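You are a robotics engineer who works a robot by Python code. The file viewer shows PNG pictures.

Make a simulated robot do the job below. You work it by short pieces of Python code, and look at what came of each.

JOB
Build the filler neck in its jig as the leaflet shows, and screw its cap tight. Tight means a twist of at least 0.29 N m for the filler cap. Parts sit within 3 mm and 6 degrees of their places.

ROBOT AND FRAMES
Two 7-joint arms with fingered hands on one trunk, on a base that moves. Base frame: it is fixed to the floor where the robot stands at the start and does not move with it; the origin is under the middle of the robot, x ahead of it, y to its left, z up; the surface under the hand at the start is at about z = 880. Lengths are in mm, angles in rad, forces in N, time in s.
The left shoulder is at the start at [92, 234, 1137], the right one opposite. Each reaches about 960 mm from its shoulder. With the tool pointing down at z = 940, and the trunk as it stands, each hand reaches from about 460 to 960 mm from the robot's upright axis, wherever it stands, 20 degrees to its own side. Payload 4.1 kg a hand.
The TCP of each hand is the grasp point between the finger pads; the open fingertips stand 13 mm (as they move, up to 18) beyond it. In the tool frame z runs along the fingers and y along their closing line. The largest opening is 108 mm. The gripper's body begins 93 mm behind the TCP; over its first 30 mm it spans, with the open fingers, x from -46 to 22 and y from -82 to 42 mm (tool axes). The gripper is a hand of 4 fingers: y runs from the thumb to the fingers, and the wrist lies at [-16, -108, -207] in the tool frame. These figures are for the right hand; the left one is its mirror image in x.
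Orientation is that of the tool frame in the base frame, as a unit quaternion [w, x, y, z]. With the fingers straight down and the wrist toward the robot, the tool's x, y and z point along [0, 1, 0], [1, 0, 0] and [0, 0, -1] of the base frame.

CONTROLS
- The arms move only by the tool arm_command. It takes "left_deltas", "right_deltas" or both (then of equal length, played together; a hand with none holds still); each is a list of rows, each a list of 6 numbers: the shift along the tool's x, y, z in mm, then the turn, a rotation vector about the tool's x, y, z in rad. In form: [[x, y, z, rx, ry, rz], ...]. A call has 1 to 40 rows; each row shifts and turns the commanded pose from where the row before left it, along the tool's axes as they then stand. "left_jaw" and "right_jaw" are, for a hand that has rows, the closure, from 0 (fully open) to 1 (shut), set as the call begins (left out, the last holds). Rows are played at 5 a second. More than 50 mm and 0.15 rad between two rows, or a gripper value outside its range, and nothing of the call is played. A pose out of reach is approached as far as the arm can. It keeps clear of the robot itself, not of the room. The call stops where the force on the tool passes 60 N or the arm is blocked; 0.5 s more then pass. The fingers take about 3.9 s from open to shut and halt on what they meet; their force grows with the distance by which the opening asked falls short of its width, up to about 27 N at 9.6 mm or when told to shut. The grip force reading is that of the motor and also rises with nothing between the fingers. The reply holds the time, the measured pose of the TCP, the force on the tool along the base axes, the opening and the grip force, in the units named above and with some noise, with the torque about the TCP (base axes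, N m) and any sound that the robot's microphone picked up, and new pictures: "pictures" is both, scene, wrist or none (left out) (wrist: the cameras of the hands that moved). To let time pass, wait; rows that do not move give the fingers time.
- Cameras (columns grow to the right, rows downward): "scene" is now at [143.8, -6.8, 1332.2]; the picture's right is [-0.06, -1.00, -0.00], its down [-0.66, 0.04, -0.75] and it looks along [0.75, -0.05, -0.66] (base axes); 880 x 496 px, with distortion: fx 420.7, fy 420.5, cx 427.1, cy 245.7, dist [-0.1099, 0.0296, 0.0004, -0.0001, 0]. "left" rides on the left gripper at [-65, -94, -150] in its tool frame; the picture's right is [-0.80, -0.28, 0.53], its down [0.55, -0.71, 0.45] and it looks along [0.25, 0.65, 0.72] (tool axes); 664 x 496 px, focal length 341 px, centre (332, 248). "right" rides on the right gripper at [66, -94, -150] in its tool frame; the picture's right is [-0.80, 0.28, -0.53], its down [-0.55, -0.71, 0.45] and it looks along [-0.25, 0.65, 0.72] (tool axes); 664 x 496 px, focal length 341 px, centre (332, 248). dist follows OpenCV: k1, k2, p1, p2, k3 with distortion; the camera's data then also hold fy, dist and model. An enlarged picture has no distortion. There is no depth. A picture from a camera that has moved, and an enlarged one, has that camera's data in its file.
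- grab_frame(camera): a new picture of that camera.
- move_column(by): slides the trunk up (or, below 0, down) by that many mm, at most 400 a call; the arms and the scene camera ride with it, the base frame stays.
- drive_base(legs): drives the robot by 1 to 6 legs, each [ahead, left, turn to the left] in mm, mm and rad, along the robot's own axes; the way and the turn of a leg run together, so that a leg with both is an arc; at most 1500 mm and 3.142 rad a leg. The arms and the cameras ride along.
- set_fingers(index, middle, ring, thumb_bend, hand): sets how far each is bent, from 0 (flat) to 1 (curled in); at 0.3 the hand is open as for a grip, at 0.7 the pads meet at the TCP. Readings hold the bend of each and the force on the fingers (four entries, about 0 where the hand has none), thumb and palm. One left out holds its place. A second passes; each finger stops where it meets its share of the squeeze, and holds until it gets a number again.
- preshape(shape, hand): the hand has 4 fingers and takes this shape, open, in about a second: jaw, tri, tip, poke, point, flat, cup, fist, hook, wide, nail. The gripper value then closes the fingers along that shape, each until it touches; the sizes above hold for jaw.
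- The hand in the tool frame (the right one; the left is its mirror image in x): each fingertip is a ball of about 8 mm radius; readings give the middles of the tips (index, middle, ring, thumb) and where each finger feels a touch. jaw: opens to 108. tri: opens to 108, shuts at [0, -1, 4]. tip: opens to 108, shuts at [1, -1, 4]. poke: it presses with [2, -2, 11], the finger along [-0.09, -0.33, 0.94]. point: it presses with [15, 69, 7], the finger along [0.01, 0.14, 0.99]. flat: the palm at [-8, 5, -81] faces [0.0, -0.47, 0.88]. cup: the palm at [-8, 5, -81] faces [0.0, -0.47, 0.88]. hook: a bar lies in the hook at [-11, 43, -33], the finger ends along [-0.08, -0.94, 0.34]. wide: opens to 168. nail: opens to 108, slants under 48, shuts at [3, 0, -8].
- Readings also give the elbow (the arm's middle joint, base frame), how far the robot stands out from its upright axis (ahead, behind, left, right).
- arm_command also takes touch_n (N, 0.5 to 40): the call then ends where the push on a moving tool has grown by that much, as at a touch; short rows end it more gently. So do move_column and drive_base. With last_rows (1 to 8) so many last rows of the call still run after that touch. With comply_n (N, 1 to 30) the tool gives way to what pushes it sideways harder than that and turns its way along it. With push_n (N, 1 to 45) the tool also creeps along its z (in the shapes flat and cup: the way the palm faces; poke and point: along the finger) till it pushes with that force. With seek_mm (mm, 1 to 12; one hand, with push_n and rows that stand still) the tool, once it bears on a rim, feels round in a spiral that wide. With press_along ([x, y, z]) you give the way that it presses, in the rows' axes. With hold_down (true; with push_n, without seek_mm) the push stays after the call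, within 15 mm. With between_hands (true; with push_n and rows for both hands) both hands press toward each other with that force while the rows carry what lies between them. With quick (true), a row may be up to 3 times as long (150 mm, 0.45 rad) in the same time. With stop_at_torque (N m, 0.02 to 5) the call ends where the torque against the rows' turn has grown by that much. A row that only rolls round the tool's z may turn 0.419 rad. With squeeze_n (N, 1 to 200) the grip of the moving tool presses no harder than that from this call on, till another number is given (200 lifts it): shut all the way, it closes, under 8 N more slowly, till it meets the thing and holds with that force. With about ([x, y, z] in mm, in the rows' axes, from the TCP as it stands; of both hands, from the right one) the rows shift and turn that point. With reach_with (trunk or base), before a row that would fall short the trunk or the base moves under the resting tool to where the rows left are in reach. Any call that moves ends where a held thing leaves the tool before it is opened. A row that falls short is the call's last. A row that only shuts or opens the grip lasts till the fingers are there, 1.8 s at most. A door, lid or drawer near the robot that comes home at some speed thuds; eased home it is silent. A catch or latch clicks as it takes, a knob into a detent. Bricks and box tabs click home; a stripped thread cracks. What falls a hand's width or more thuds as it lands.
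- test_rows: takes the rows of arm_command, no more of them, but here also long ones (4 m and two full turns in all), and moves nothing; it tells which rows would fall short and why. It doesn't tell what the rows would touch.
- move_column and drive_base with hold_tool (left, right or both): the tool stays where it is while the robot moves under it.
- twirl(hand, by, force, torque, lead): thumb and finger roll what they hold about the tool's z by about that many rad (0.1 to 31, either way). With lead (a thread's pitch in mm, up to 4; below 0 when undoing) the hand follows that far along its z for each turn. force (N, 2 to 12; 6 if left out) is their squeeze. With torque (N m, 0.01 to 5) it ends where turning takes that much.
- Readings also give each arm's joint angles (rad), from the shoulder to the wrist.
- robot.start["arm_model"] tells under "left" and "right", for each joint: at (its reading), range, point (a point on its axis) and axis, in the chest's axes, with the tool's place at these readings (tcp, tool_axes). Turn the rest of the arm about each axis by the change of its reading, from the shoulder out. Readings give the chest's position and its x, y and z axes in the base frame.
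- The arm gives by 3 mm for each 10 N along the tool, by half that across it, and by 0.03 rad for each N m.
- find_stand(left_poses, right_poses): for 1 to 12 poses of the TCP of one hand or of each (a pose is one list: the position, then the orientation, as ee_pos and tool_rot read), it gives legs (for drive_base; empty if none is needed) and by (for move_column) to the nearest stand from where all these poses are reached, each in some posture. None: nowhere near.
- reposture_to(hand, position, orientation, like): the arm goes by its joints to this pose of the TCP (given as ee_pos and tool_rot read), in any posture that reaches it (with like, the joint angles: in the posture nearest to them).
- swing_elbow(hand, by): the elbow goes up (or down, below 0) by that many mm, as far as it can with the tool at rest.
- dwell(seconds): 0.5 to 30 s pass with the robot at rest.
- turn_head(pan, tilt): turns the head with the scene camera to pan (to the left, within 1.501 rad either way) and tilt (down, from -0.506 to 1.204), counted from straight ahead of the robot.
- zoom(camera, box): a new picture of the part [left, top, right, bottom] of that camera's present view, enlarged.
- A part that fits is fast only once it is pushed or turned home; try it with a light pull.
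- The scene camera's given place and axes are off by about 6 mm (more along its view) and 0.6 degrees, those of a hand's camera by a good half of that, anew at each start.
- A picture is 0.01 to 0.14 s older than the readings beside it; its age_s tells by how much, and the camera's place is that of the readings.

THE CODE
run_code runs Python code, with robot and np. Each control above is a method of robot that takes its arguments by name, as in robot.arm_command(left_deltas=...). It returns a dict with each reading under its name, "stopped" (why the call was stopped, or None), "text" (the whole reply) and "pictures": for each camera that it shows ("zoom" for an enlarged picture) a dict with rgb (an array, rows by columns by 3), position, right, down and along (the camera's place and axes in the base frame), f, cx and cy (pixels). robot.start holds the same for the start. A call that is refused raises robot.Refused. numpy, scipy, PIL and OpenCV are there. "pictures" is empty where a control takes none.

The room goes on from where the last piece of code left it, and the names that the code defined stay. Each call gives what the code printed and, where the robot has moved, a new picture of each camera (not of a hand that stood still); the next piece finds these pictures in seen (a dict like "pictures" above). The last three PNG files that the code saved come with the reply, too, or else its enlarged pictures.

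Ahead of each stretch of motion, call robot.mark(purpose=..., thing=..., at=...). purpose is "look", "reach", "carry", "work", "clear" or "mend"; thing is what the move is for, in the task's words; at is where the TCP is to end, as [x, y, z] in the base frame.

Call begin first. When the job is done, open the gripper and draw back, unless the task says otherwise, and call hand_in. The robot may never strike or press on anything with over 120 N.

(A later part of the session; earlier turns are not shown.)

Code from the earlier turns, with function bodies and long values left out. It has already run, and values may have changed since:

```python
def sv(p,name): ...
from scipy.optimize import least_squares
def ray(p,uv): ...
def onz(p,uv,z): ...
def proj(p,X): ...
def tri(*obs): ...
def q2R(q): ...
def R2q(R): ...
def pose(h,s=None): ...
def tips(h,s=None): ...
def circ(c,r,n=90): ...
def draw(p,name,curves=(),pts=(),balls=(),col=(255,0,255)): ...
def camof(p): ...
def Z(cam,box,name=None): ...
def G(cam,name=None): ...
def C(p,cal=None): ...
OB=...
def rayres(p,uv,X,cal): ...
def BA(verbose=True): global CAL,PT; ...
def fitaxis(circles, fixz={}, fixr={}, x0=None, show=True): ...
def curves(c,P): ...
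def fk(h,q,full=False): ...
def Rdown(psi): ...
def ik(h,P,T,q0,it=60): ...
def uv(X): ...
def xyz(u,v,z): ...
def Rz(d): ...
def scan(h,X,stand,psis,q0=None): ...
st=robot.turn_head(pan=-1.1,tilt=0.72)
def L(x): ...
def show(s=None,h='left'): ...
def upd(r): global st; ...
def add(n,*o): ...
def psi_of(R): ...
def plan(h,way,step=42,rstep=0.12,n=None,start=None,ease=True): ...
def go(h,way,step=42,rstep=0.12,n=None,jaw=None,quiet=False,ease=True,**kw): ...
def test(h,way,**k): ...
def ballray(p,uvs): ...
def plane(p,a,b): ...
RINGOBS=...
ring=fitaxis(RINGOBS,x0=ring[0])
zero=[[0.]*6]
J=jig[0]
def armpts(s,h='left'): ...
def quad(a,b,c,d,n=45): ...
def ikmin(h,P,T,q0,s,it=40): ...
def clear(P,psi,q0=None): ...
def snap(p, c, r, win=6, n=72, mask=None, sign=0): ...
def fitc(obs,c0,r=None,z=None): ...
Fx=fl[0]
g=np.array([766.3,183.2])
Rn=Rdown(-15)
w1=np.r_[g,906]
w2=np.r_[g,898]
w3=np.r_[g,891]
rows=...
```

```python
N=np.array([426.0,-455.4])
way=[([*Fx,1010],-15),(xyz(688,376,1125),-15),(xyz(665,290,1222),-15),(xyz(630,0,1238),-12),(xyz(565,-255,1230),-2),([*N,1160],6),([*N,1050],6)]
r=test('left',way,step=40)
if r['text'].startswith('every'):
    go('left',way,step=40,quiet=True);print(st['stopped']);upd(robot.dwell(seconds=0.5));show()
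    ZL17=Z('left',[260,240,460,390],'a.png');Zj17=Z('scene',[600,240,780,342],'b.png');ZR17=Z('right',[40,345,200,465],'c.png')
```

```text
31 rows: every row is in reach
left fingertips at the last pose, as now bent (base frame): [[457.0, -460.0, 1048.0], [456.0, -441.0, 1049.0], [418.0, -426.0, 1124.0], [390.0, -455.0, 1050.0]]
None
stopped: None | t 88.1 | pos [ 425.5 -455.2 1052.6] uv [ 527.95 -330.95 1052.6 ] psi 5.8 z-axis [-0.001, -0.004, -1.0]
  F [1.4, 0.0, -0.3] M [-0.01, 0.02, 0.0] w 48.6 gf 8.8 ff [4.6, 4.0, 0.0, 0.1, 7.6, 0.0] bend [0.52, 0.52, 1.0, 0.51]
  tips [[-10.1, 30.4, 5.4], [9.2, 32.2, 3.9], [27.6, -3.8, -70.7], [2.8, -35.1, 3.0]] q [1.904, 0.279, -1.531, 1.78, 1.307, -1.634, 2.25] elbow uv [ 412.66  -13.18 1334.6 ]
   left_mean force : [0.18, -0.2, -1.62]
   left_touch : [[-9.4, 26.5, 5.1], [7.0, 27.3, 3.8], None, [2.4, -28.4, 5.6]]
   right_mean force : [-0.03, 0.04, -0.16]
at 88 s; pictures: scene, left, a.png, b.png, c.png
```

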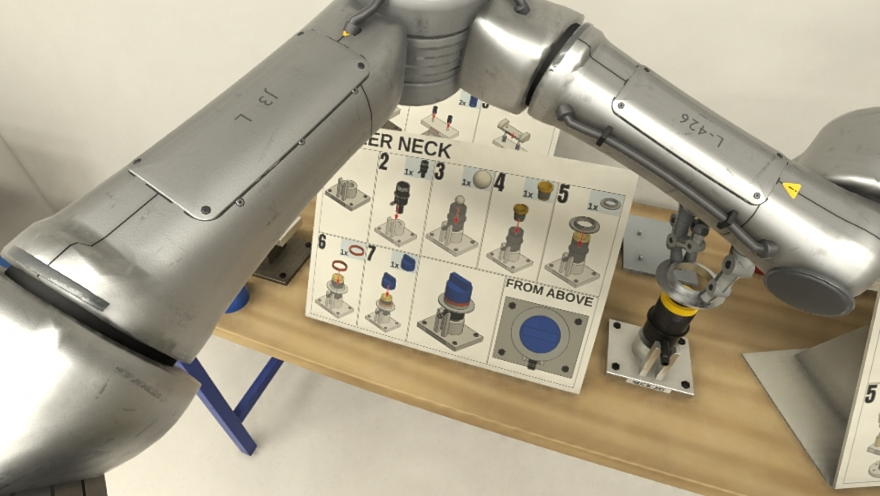

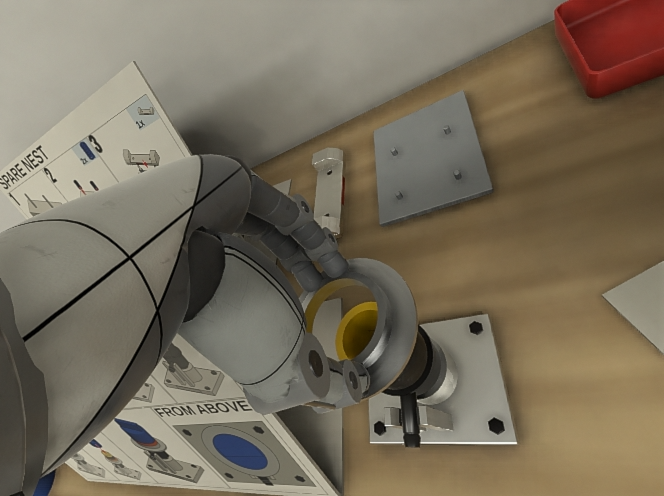

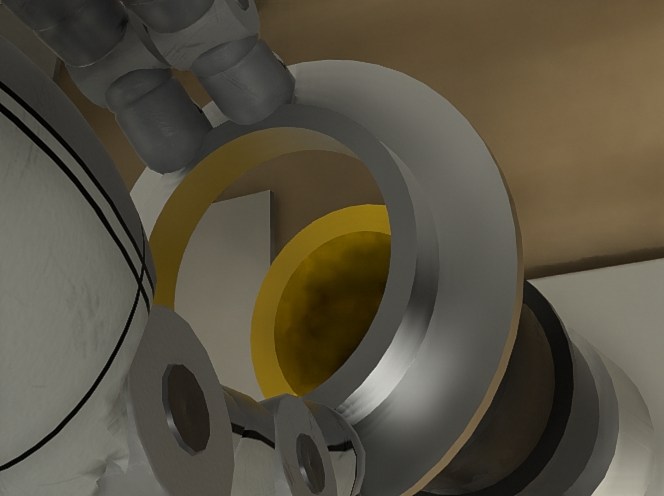

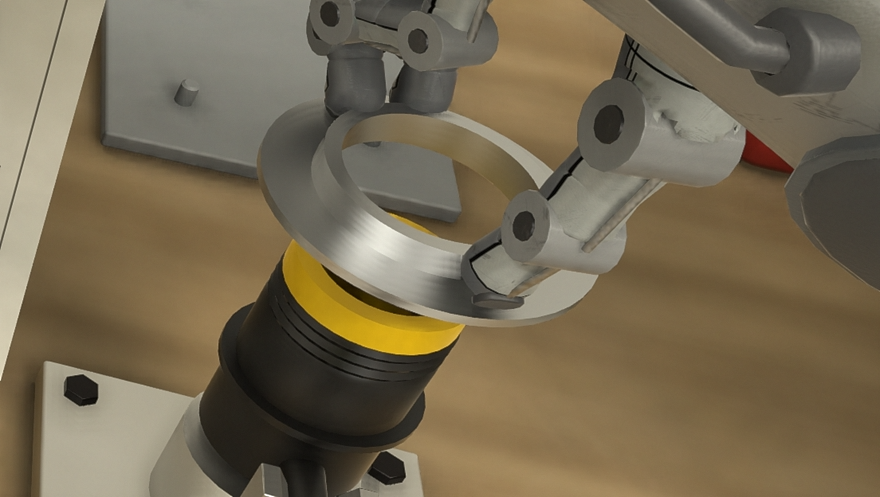

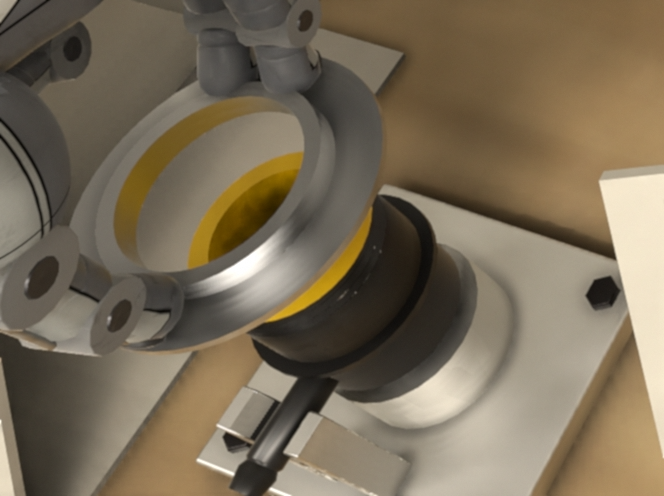

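```python
def fitbody(obs,c0,tilt=True):
    # obs: (pic, uvs, radius, height above reference) -> reference centre, axis tilt
    data=[]
    for p,us,r,h in obs:
        if len(us): rr=[ray(C(p),u_) for u_ in us];data.append((np.array([a for a,b in rr]),np.array([b for a,b in rr]),r,h))
    def f(x):
        n=np.r_[x[3:5],1] if tilt else np.array([0,0,1.]);n=n/np.linalg.norm(n);out=[]
        for O,D,r,h in data:
            c=x[:3]+h*n;X=O+D*(((c-O)@n)/(D@n))[:,None];out.append(np.linalg.norm(X-c,axis=1)-r)
        return np.concatenate(out)
    s=least_squares(f,np.r_[c0,0,0],loss='soft_l1',f_scale=0.15,x_scale=[1,1,1,.02,.02])
    print('body',s.x[:3],'tilt deg',np.degrees(s.x[3:]),'n',len(s.fun),'mad',np.median(abs(s.fun)).round(2));return s.x
p,R=pose('left')
man=[(ZL17,[(156,262),(172,203),(215,150),(290,126),(350,147),(385,195),(391,245),(375,315),(335,375)],24.6,0),
     (Zj17,[(341,148),(355,123),(395,113),(450,125),(500,152),(535,188),(355,186),(395,219),(450,240)],24.6,0),
     (ZR17,[(113,220),(130,170),(185,115),(250,96),(290,113),(305,155),(283,210),(235,255),(170,273),(125,255)],24.6,0)]
xf=fitbody(man,p-[0,0,5])
c=xf[:3]
obs=[(Zp,snap(Zp,c,24.6,4),24.6,0) for Zp in (ZL17,Zj17,ZR17)]+[(ZL17,snap(ZL17,c-[0,0,8.5],42,4,mask=lambda a:a[0]>300),42,-8.5)]
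xf=fitbody(obs,c)
man=[(ZL17,[(251,335),(262,283),(300,231),(365,205),(262,398)],23.55,0),(ZL17,[(274,330),(290,280),(320,248),(365,231),(285,378)],17.9,0),
     (ZR17,[(189,262),(205,215),(245,171),(300,153)],23.55,0),(ZR17,[(208,255),(220,218),(252,184),(295,170)],17.9,0),
     (Zj17,[(283,265),(293,298),(330,332),(380,351),(420,354),(450,344)],23.55,-9.3),(Zj17,[(330,273),(355,297),(390,313)],17.9,0)]
xs=fitbody(man,[*N,1009.6],tilt=False)
xs=fitbody([(Zp,snap(Zp,xs[:3]+[0,0,h],r,3,n=180,mask=lambda a,us=us:np.min(np.linalg.norm(np.array(us)-a,axis=1))<18),r,h) for Zp,us,r,h in man],xs[:3],tilt=False)
cv=[circ(xf[:3],24.6),circ(xf[:3]-[0,0,8.5],42),circ(xs[:3],23.55),circ(xs[:3],17.9)]
draw(C(ZL17),'a.png',cv);draw(C(Zj17),'b.png',cv);draw(C(ZR17),'c.png',cv)
print('in tool',R.T@(xf[:3]-p))
```

```text
body [ 425.35 -455.75 1046.1 ] tilt deg [-1.37 -2.34] n 28 mad 0.39
body [ 425.18 -455.64 1046.83] tilt deg [0.3  0.64] n 150 mad 0.2
body [ 424.61 -456.08 1010.62] tilt deg [0. 0.] n 27 mad 0.68
body [ 424.43 -455.82 1010.83] tilt deg [0. 0.] n 202 mad 0.22
in tool [-0.38 -0.35  5.77]
at 88 s; pictures: a.png, b.png, c.png
```

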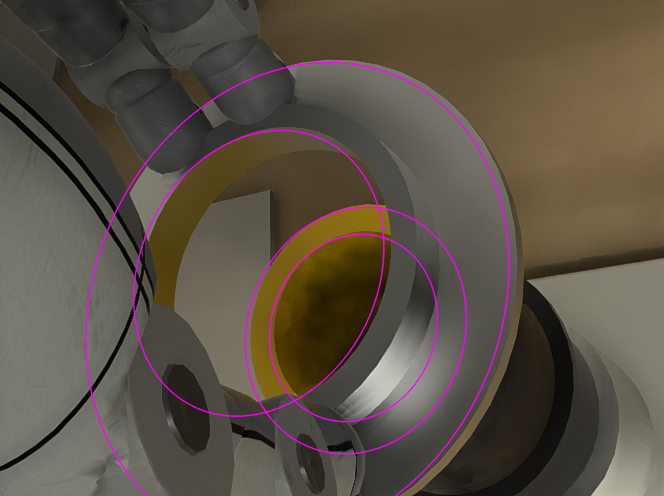

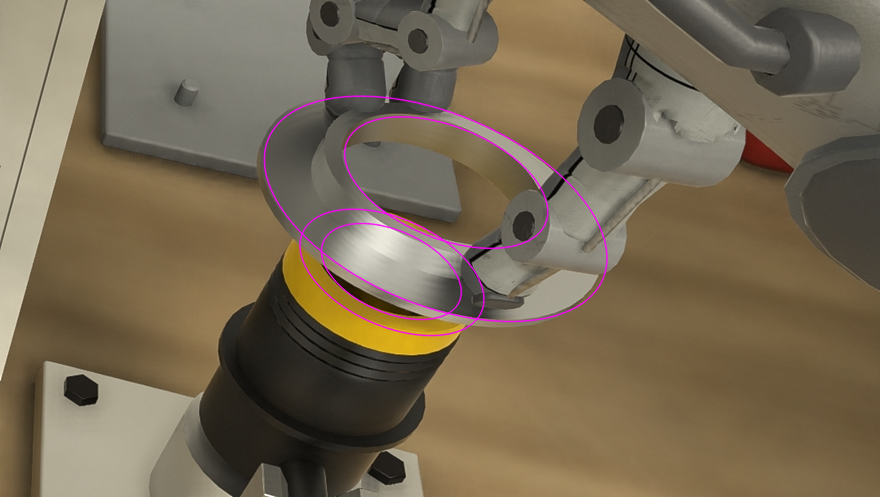

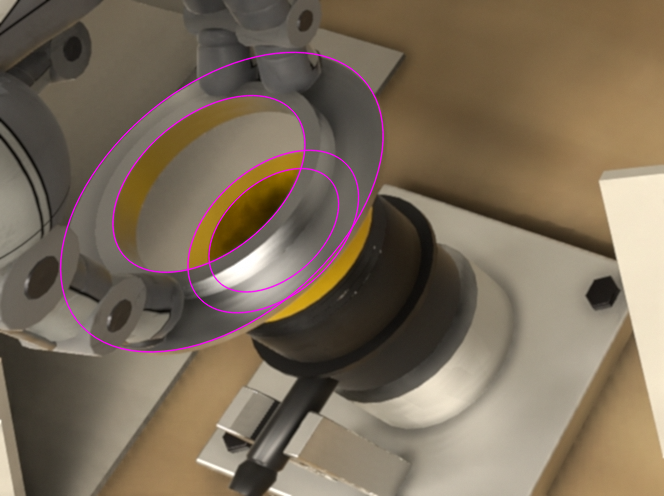

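```python
def fit1(p,items,c0):
    # one camera, z fixed at c0[2]; items: (uvs,r,h)
    data=[]
    for us,r,h in items:
        X=np.array([onz(C(p),u_,c0[2]+h) for u_ in us]);data.append((X[:,:2],r))
    s=least_squares(lambda x:np.concatenate([np.linalg.norm(X-x,axis=1)-r for X,r in data]),np.array(c0[:2],float),loss='soft_l1',f_scale=0.1)
    return np.r_[s.x,c0[2]],np.median(abs(s.fun))
def refine(p,items,c0,near=25):
    c,m=fit1(p,items,c0)
    it=[(snap(p,c+[0,0,h],r,3,n=180,mask=lambda a,us=us:np.min(np.linalg.norm(np.array(us)-a,axis=1))<near),r,h) for us,r,h in items]
    return fit1(p,[i for i in it if len(i[0])],c)
A={'L':(ZL17,[([(156,262),(172,203),(215,150),(290,126),(350,147),(385,195),(391,245),(375,315),(335,375)],24.6,0)],[([(251,335),(262,283),(300,231),(365,205),(262,398)],23.55,0),([(274,330),(290,280),(320,248),(365,231),(285,378)],17.9,0)]),
   'S':(Zj17,[([(341,148),(355,123),(395,113),(450,125),(500,152),(535,188),(355,186),(395,219),(450,240)],24.6,0)],[([(283,265),(293,298),(330,332),(380,351),(420,354),(450,344)],23.55,-9.3),([(330,273),(355,297),(390,313)],17.9,0)]),
   'R':(ZR17,[([(113,220),(130,170),(185,115),(250,96),(290,113),(305,155),(283,210),(235,255),(170,273),(125,255)],24.6,0)],[([(189,262),(205,215),(245,171),(300,153)],23.55,0),([(208,255),(220,218),(252,184),(295,170)],17.9,0)])}
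for k,(Zp,a,b) in A.items():
    ca,ma=refine(Zp,a,[425,-455,1047]);cb,mb=refine(Zp,b,[425,-455,1010.3]);v=ca-C(Zp)['position']
    print(k,ca,cb,'move',(cb-ca)[:2],round(ma,2),round(mb,2),'slope',v[:2]/v[2])
```

```text
L [ 425.16 -457.   1047.  ] [ 424.92 -456.75 1010.3 ] move [-0.25  0.25] 0.04 0.06 slope [-0.56 -0.48]
S [ 426.11 -454.94 1047.  ] [ 425.5  -454.96 1010.3 ] move [-0.61 -0.01] 0.08 0.21 slope [-1.04  0.83]
R [ 425.06 -455.72 1047.  ] [ 424.38 -455.31 1010.3 ] move [-0.68  0.41] 0.2 0.12 slope [-0.36 -0.74]
at 88 s; pictures: none, as the robot has not moved
```

```python
def shiftpts(Zold,Znew,items,cold,cnew):
    return [([tuple(proj(C(Znew),onz(C(Zold),u_,cold[2]+h)+(cnew-cold))[0]) for u_ in us],r,h) for us,r,h in items]
def track(A,ca0,cb0,dp,save=True):
    # re-measure held part (moved by dp) and target with fresh zooms
    boxes={'L':('left',[260,240,460,390]),'S':('scene',[590,250,770,352]),'R':('right',[40,345,200,465])};mv=[]
    for (k,(Zp,a,b)),nm in zip(A.items(),'abc'):
        Zn_=Z(*boxes[k]);res=[]
        for it,c0,d in ((a,ca0,dp),(b,cb0,np.zeros(3))):
            c,_=fit1(Zp,it,c0);it2=shiftpts(Zp,Zn_,it,c,c+d);c=c+d
            for win in (9,3):
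                s_=[(snap(Zn_,c+[0,0,h],r,win,n=180,mask=lambda a_,us=us:np.min(np.linalg.norm(np.array(us)-a_,axis=1))<25),r,h) for us,r,h in it2]
                s_=[i for i in s_ if len(i[0])]
                c,m=fit1(Zn_,s_,c) if s_ else (c,9)
            res.append((c,m))
        print(k,res[0][0],res[1][0],'move',(res[1][0]-res[0][0])[:2],'mad',round(res[0][1],2),round(res[1][1],2));mv.append((res[1][0]-res[0][0])[:2])
        if save: draw(C(Zn_),nm+'.png',[circ(res[0][0]+[0,0,h],r) for _,r,h in a]+[circ(res[1][0]+[0,0,h],r) for _,r,h in b])
    return np.array(mv)
p17,R=pose('left')
go('left',[(p17+[-0.5,0.25,-20.5],R)],n=4,quiet=True);upd(robot.dwell(seconds=0.5));show()
mv=track(A,np.array([425,-455,1047.]),np.array([425,-455,1010.3]),pose('left')[0]-p17)
```

```text
stopped: None | t 89.9 | pos [ 426.2 -454.5 1033.6] uv [ 528.45 -330.09 1033.6 ] psi 5.8 z-axis [-0.001, -0.004, -1.0]
  F [-0.2, 0.5, -1.4] M [-0.02, 0.03, 0.01] w 48.6 gf 8.9 ff [4.6, 3.2, 0.0, 0.1, 7.5, 0.0] bend [0.52, 0.52, 1.0, 0.51]
  tips [[-10.1, 30.4, 5.4], [9.2, 32.2, 3.9], [27.6, -3.8, -70.7], [2.8, -35.1, 3.0]] q [1.876, 0.269, -1.553, 1.789, 1.278, -1.623, 2.271] elbow uv [ 415.    -14.21 1316.3 ]
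   left_mean force : [0.44, 0.1, -1.16]
   left_touch : [[-8.7, 25.9, 4.3], [8.1, 27.2, 4.1], None, [1.5, -28.8, 5.2]]
   right_mean force : [-0.13, 0.29, -0.32]
L [ 423.89 -455.2  1028.  ] [ 424.42 -456.09 1010.3 ] move [ 0.52 -0.89] mad 0.05 0.07
S [ 424.98 -452.99 1028.  ] [ 424.09 -455.48 1010.3 ] move [-0.88 -2.5 ] mad 0.1 0.45
R [ 424.45 -454.56 1028.  ] [ 424.34 -455.24 1010.3 ] move [-0.12 -0.68] mad 0.31 0.15
at 90 s; pictures: scene, left, a.png, b.png, c.png
```

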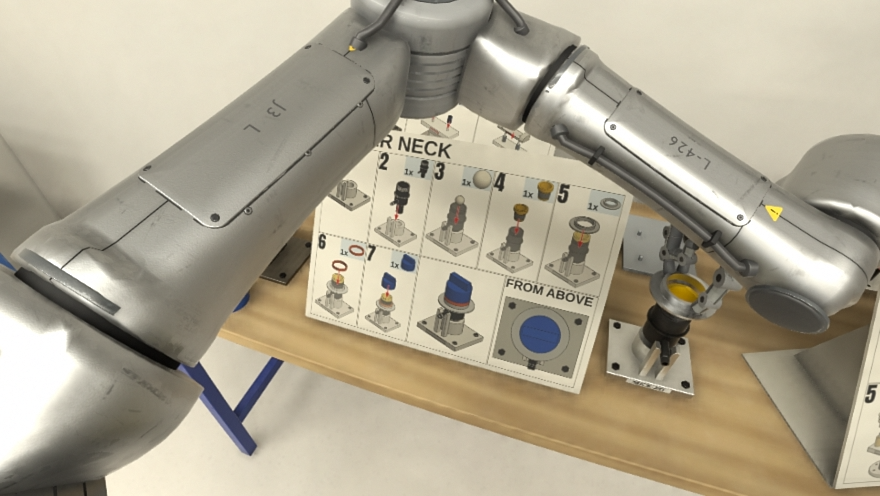

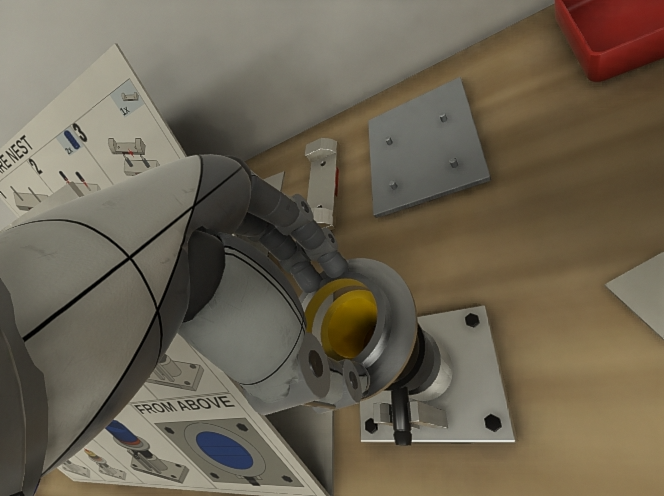

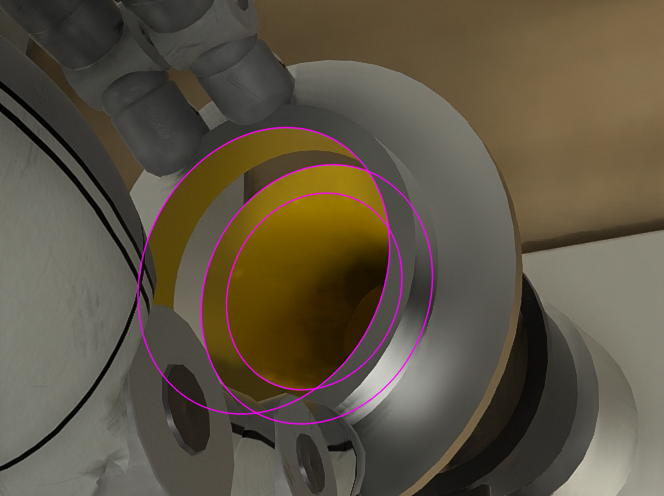

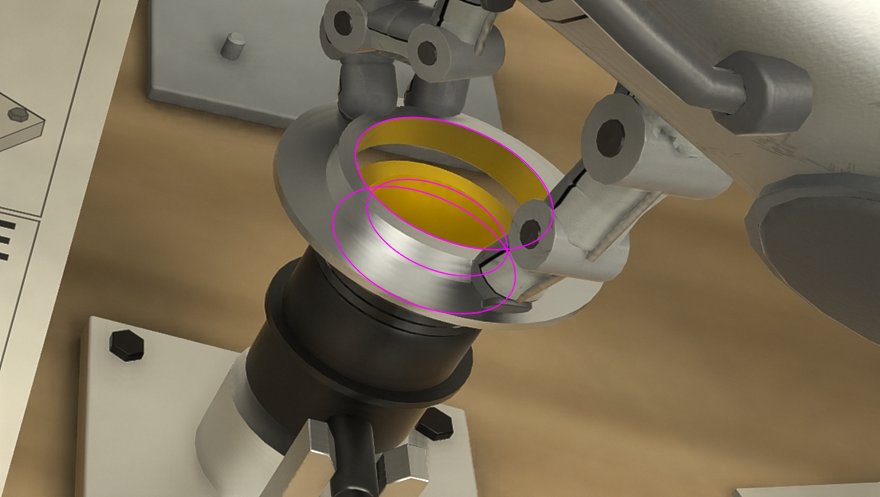

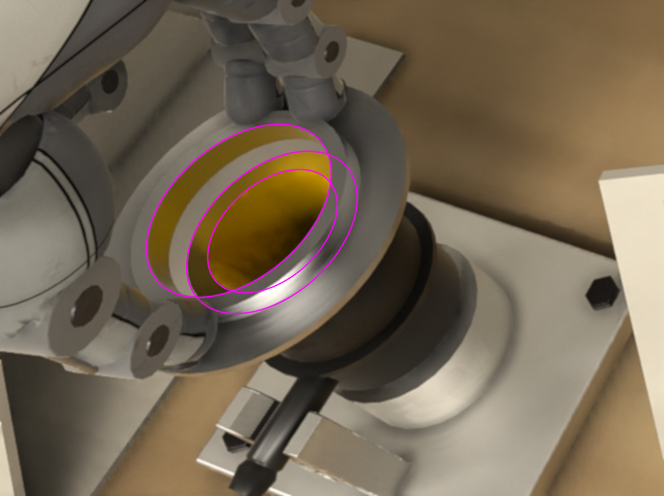

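```python
p,R=pose('left')
def wrows(ds,R): return [L(np.r_[R.T@np.array(d,float),0,0,0]) for d in ds]
ds=[[-0.4,-1.4,-1.5],[0,-.1,-2],[0,-.05,-2],[0,-.05,-2],[0,-.1,-3]]+[[0,-.12,-5]]*7+[[0,0,-2]]*5
upd(robot.arm_command(left_deltas=wrows(ds,R),touch_n=3));show()
Zj18=Z('scene',[590,270,770,372],'a.png');ZR18=Z('right',[50,355,210,475],'b.png')
```

```text
stopped: stopped in row 17 (left hand): the force on the tool changed by as much as was asked; the commanded pose now lies on the row's line, as far along as the tool got | t 93.7 | pos [ 425.  -456.6  983.2] uv [ 527.83 -332.43  983.2 ] psi 5.8 z-axis [0.0, -0.003, -1.0]
  F [0.6, 0.1, -0.4] M [0.04, 0.01, 0.03] w 48.7 gf 8.8 ff [4.6, 4.6, 0.1, 0.0, 7.8, 0.0] bend [0.52, 0.52, 1.0, 0.51]
  tips [[-10.1, 30.4, 5.4], [9.2, 32.2, 3.9], [27.6, -3.8, -70.7], [2.8, -35.1, 3.0]] q [1.817, 0.223, -1.623, 1.772, 1.206, -1.583, 2.316] elbow uv [ 416.14  -20.43 1289.4 ]
   left_touch : [[-9.3, 26.1, 5.4], [7.3, 28.7, 6.5], None, [2.4, -29.5, 3.6]]
   left joints allow a turn about the tool's z of : [1.571, -1.047]
   stopped in row 17 (left hand) : the force on the tool changed by as much as was asked; the commanded pose now lies on the row's line, as far along as the tool got
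at 94 s; pictures: scene, left, a.png, b.png
```

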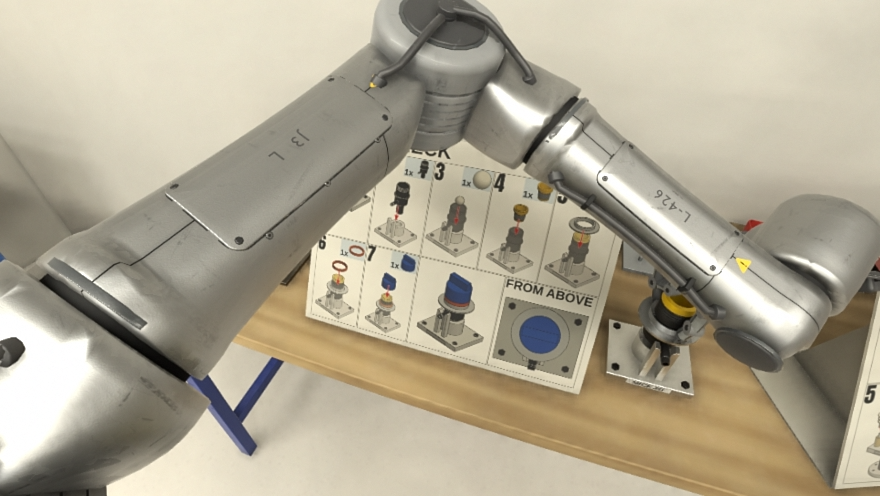

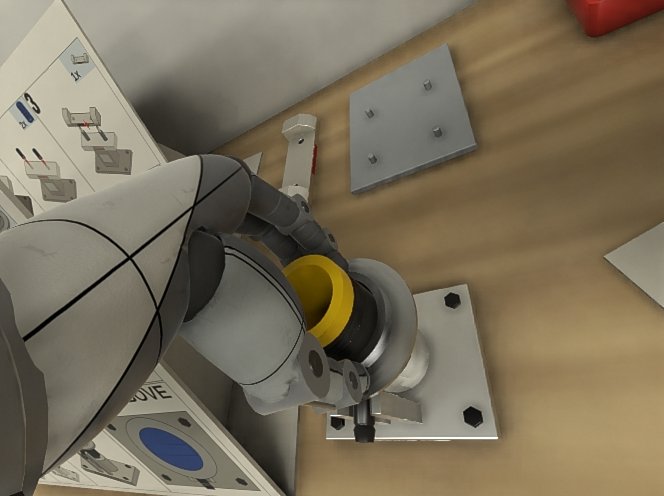

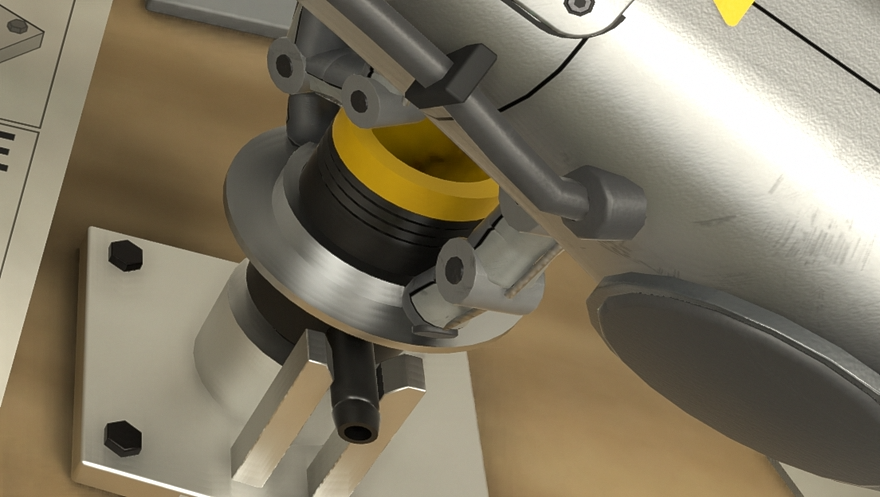

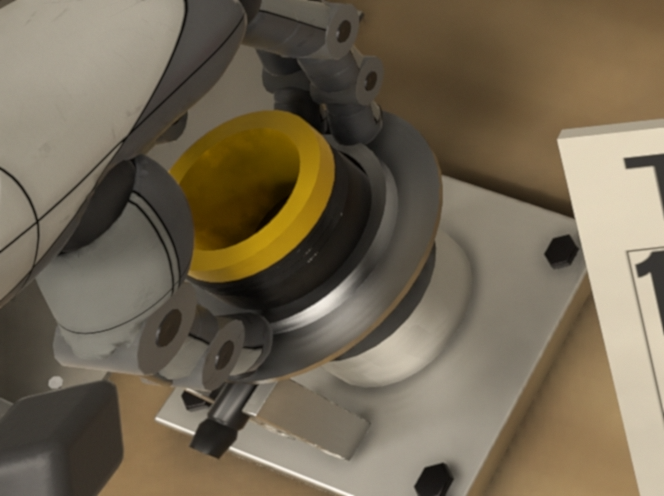

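```python
ring=fitaxis(RINGOBS,x0=ring[0]);Gx=ring[0]
p,R=pose('left')
robot.mark(purpose='clear',thing='flange',at=L(p+[0,0,60]))
upd(robot.arm_command(left_deltas=[[0,0,-1.0,0,0,0]]+zero*2,left_jaw=0.38));show()
robot.mark(purpose='reach',thing='sealing ring',at=L([*Gx,892]))
p,R=pose('left')
way=[(p+[0,0,70],R),([*N,1160],2),(xyz(565,-250,1222),-5),(xyz(620,0,1230),-8),(xyz(630,290,1215),0),(xyz(620,530,1110),12),([*Gx,1010],15),([*Gx,945],15)]
r=test('left',way,step=46)
if r['text'].startswith('every') and st['left_gripper_width']>60:
    go('left',way,step=46,quiet=True);print(st['stopped']);upd(robot.dwell(seconds=0.5));show()
    ZL19=Z('left',[280,260,480,410],None);draw(C(ZL19),'a.png',curves(*ring))
    Zr19=Z('scene',[130,150,277,233],None);draw(C(Zr19),'b.png',curves(*ring))
    Zj19=Z('scene',[585,270,765,372],'c.png')
    clear([*Gx,892],15)
```

```text
axis [740.5  384.52] {'b': (879.5, 59.9), 'to': (886.7, 59.1), 'ti': (886.5, 50.0)} rms 0.35
stopped: None | t 94.8 | pos [ 424.6 -457.4  983.7] uv [ 527.65 -333.3   983.7 ] psi 5.8 z-axis [-0.001, -0.004, -1.0]
  F [0.3, 0.1, 1.0] M [0.0, -0.02, 0.0] w 66.5 gf 0.1 ff [0.0, 0.0, 0.0, 0.0, 0.0, 0.0] bend [0.46, 0.46, 0.99, 0.45]
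  tips [[-10.0, 40.5, 4.8], [9.0, 39.9, 4.3], [26.7, -6.7, -65.9], [4.0, -42.1, 2.8]] q [1.819, 0.223, -1.621, 1.772, 1.208, -1.583, 2.314] elbow uv [ 419.35  -21.65 1290.4 ]
   left_mean force : [-0.04, 0.21, -0.05]
   right_mean force : [-0.06, 0.05, 0.23]
   left joints allow a turn about the tool's z of : [1.571, -1.047]
32 rows: every row is in reach
left fingertips at the last pose, as now bent (base frame): [[779.0, 388.0, 940.0], [774.0, 406.0, 941.0], [723.0, 411.0, 1011.0], [696.0, 380.0, 942.0]]
None
stopped: None | t 102.9 | pos [737.9 386.9 945.1] uv [614.1  563.09 945.1 ] psi 15.3 z-axis [-0.0, 0.003, -1.0]
  F [-0.6, -0.6, -0.8] M [-0.01, -0.01, 0.03] w 68.8 gf 0.1 ff [0.0, 0.1, 0.1, 0.0, 0.1, 0.0] bend [0.45, 0.45, 0.95, 0.44]
  tips [[-9.0, 40.7, 5.4], [9.9, 41.2, 3.2], [27.4, -6.9, -59.9], [4.0, -42.1, 2.8]] q [1.157, 1.532, -1.566, 1.314, 1.361, -0.625, 0.812] elbow uv [ 194.83  423.27 1250.7 ]
   left_mean force : [0.18, -0.36, 0.1]
   right_mean force : [-0.25, 0.09, 0.28]
15 [ 1.09  1.45 -1.59  1.24  1.33 -0.54  0.85] elbow [ 212.  416. 1220.] []
at 103 s; pictures: scene, left, a.png, b.png, c.png
```

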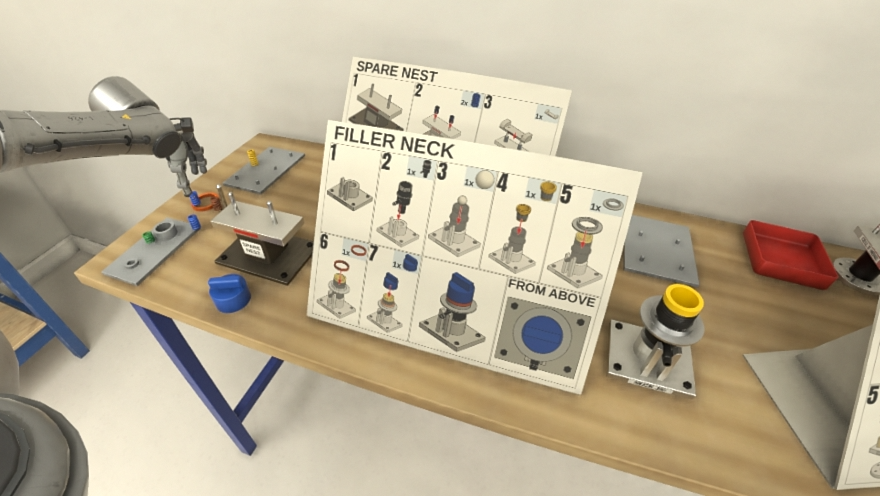

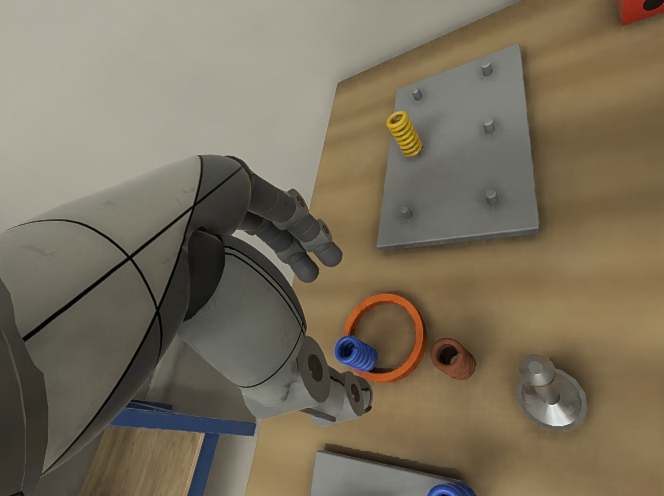

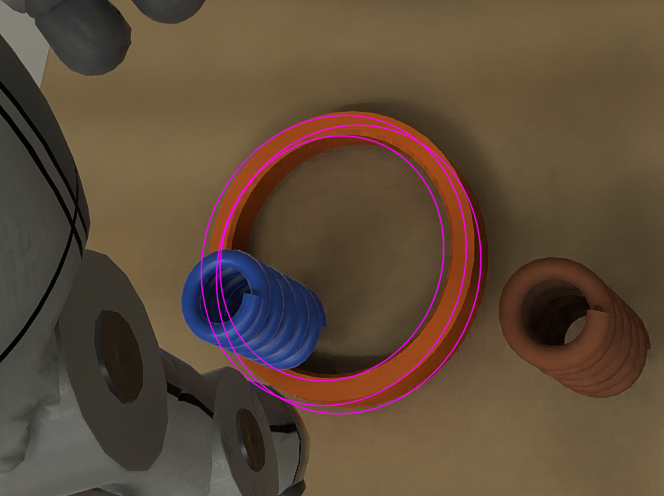

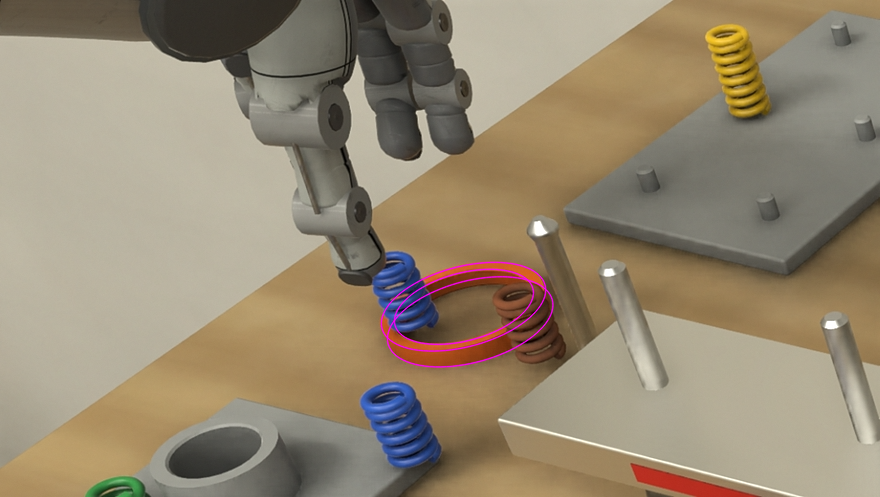

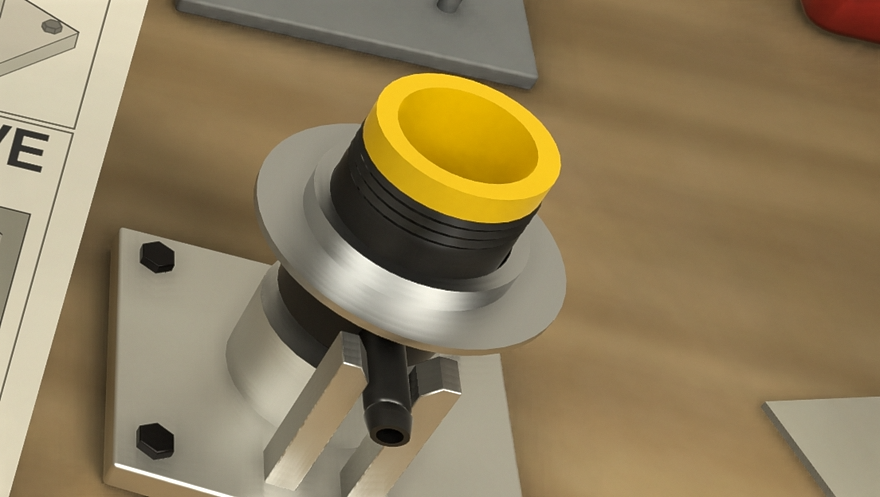

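```python
c,m=refine(ZL19,[([(212,235),(235,175),(280,129),(345,111),(410,128),(455,175),(474,245),(462,315),(420,375),(335,404),(285,396)],29.55,0),([(232,240),(255,180),(345,132),(420,165),(452,245),(430,325),(335,378)],25,0)],[*Gx,886.7]);print(c,m)
print('spring',tri(*[(C(p_),u_) for p_,u_ in OB['sp1top']+[(ZL19,(224,299))]]))
Rn=Rdown(15);g=(c-Rn@[-1.2,-0.3,0])[:2];print(g)
w1=np.r_[g,922];w2=np.r_[g,897];w3=np.r_[g,888]
robot.mark(purpose='reach',thing='sealing ring',at=L([*g,892]))
rows=plan('left',[(w1,Rn)],n=3)+plan('left',[(w2,Rn)],n=5,start=(w1,Rn),ease=False)+plan('left',[(w3,Rn)],n=9,start=(w2,Rn),ease=False)
upd(robot.arm_command(left_deltas=rows,touch_n=2.0));show()
ZL20=Z('left',[250,230,450,380],'a.png');Zr20=Z('scene',[130,150,277,233],'b.png')
```

```text
[740.68 382.86 886.7 ] 0.17398726629442862
spring (array([726.98, 395.86, 913.21]), [0.46427167327050095, 0.34209977150744236, 0.45691646881843073, 1.1812976033252718])
[740.66 384.09]
stopped: stopped in row 16 (left hand): the force on the tool changed by as much as was asked; the commanded pose now lies on the row's line, as far along as the tool got | t 106.8 | pos [740.7 382.7 892.5] uv [617.88 559.75 892.5 ] psi 15.3 z-axis [-0.0, 0.003, -1.0]
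  F [-1.3, 0.9, 0.9] M [0.0, 0.09, 0.0] w 59.2 gf 5.9 ff [0.1, 0.0, 0.0, 0.0, 1.6, 0.1] bend [0.47, 0.48, 0.97, 0.47]
  tips [[-9.7, 37.9, 5.1], [9.7, 37.4, 4.3], [26.8, -7.2, -62.5], [3.2, -34.6, 3.0]] q [1.072, 1.466, -1.567, 1.262, 1.302, -0.543, 0.874] elbow uv [ 205.67  417.87 1220.6 ]
   left_touch : [None, None, None, [1.0, -35.7, 11.2]]
   left joints allow a turn about the tool's z of : [0.175, -1.396]
   stopped in row 16 (left hand) : the force on the tool changed by as much as was asked; the commanded pose now lies on the row's line, as far along as the tool got
at 107 s; pictures: scene, left, a.png, b.png
```

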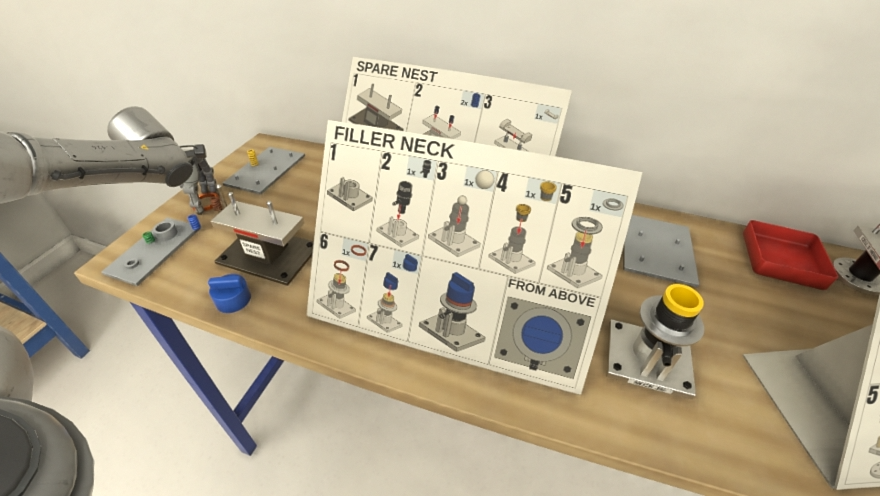

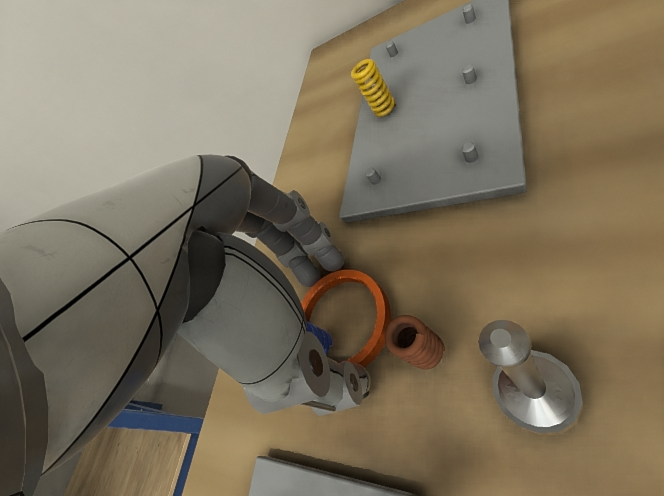

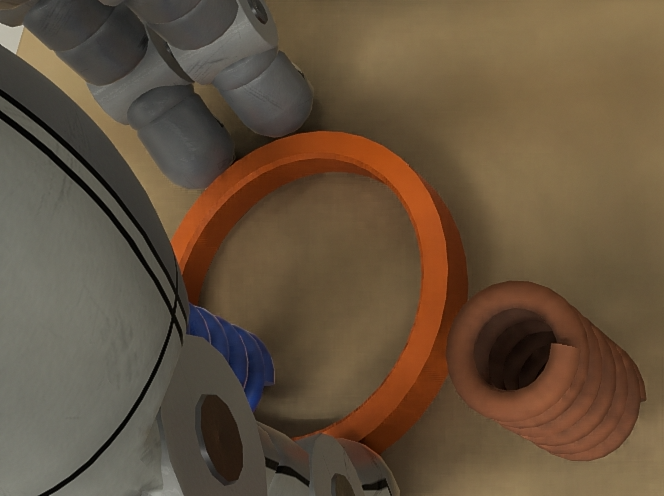

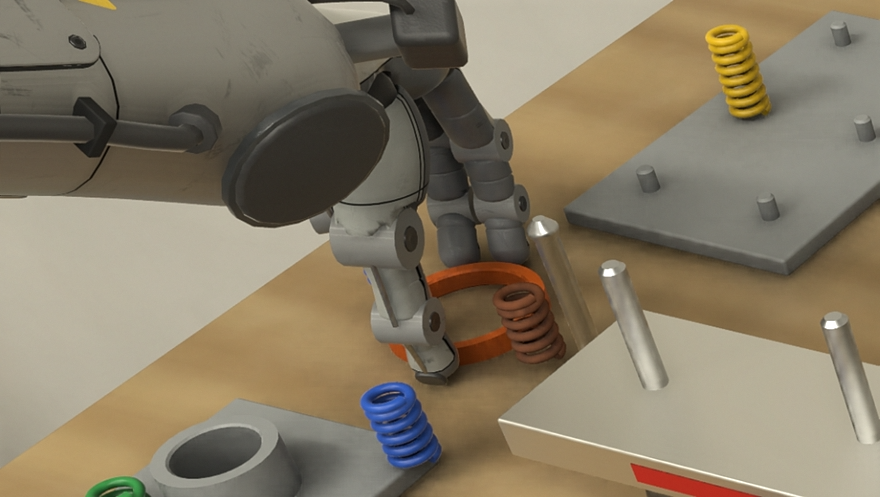

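```python
upd(robot.arm_command(left_deltas=zero*5,left_jaw=1.0,squeeze_n=8));show()
ZL21=Z('left',[250,230,450,380],'a.png');Zr21=Z('scene',[130,150,277,233],'b.png')
```

```text
stopped: None | t 108.3 | pos [740.4 383.  892.3] uv [617.51 559.96 892.3 ] psi 15.3 z-axis [0.001, 0.002, -1.0]
  F [1.5, -0.3, 1.8] M [0.0, 0.0, -0.03] w 52.5 gf 7.9 ff [3.6, 3.7, 0.0, 0.0, 6.3, 0.1] bend [0.5, 0.5, 1.0, 0.51]
  tips [[-10.0, 34.0, 4.0], [9.7, 35.1, 4.9], [27.1, -4.7, -71.5], [2.4, -33.1, 3.1]] q [1.07, 1.468, -1.567, 1.265, 1.297, -0.541, 0.88] elbow uv [ 206.57  414.49 1222.4 ]
   left_mean force : [0.21, 0.4, 0.92]
   left_touch : [[-9.4, 28.6, 5.9], [6.8, 31.0, 5.2], None, [3.0, -27.9, 4.3]]
   right_mean force : [0.08, -0.02, -0.07]
   left joints allow a turn about the tool's z of : [0.175, -1.396]
at 108 s; pictures: scene, left, a.png, b.png
```

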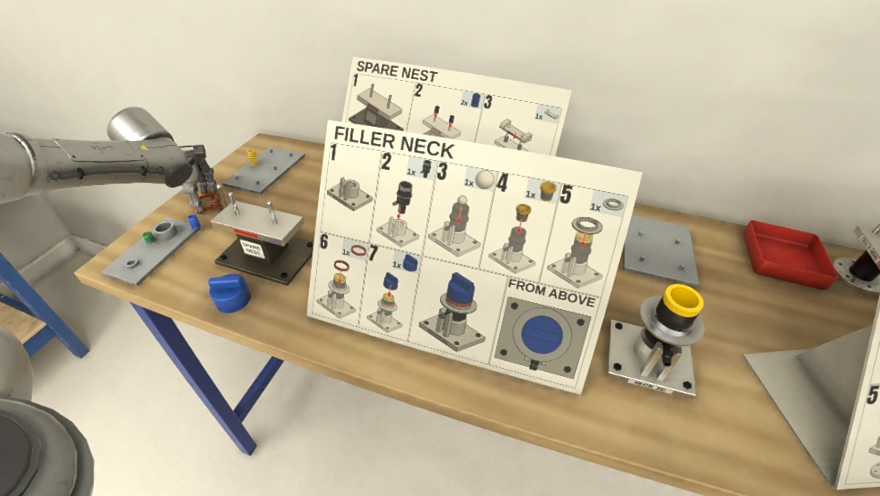

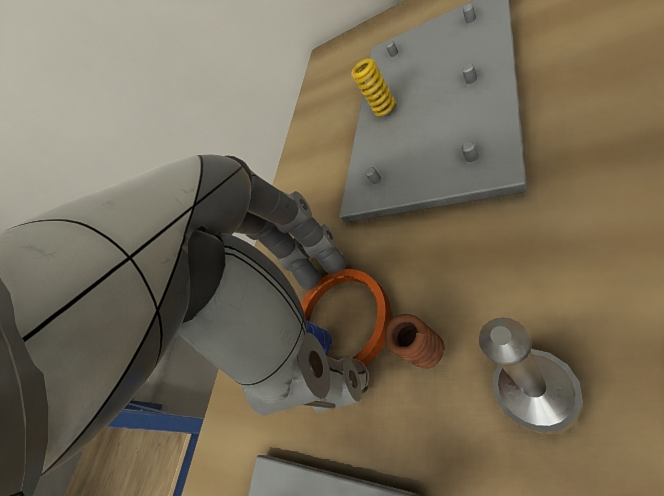

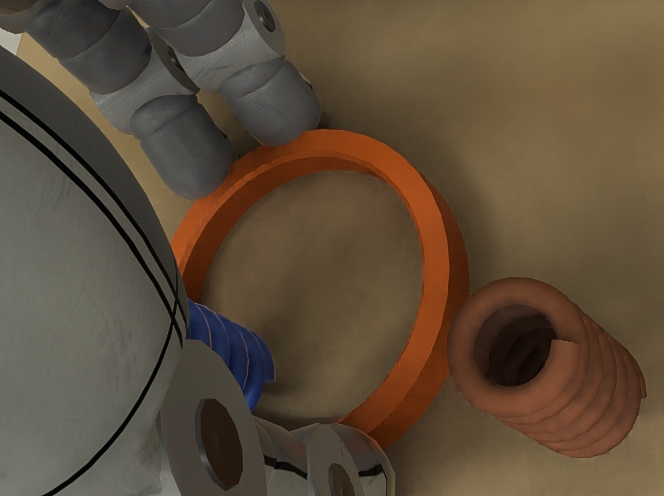

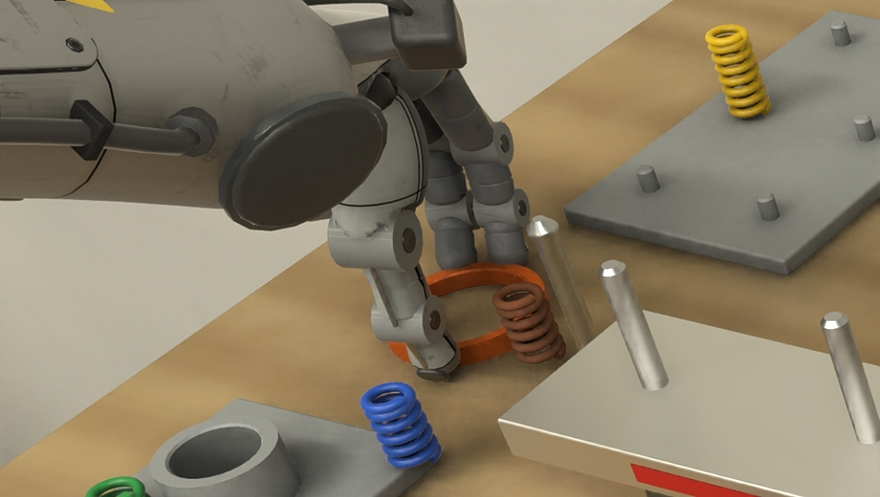

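```python
p,R=pose('left');e=np.array([np.cos(np.radians(138)),np.sin(np.radians(138)),0])
robot.mark(purpose='carry',thing='sealing ring',at=L([*N,990]))
ds=[e*2+[0,0,.5],e*3+[0,0,.2],e*3+[0,0,.5],e*1.5+[0,0,2],[0,0,4],[0,0,5],[0,0,5],[0,0,5],[0,0,5],[0,0,5],[0,0,5],[0,0,5],[0,0,5],[0,0,5]]
upd(robot.arm_command(left_deltas=wrows(ds,R),touch_n=4));show()
ZL22=Z('left',[250,230,450,380],'a.png');Zr22=Z('scene',[130,150,277,233],'b.png')
```

```text
stopped: None | t 111.8 | pos [733.8 391.5 944. ] uv [608.95 566.49 944.  ] psi 15.3 z-axis [-0.0, 0.003, -1.0]
  F [0.9, 0.4, 0.2] M [-0.01, -0.03, -0.01] w 51.1 gf 8.0 ff [3.0, 3.5, 0.0, 0.0, 6.0, 0.1] bend [0.5, 0.5, 1.0, 0.52]
  tips [[-9.6, 34.3, 3.2], [10.5, 34.1, 3.6], [27.1, -4.7, -71.5], [3.1, -34.1, 3.6]] q [1.124, 1.543, -1.524, 1.321, 1.356, -0.63, 0.803] elbow uv [ 187.86  423.8  1246.7 ]
   left_touch : [[-7.7, 28.2, 5.2], [7.2, 29.2, 5.3], None, [3.7, -28.3, 5.6]]
   left joints allow a turn about the tool's z of : [0.175, -1.571]
at 112 s; pictures: scene, left, a.png, b.png
```

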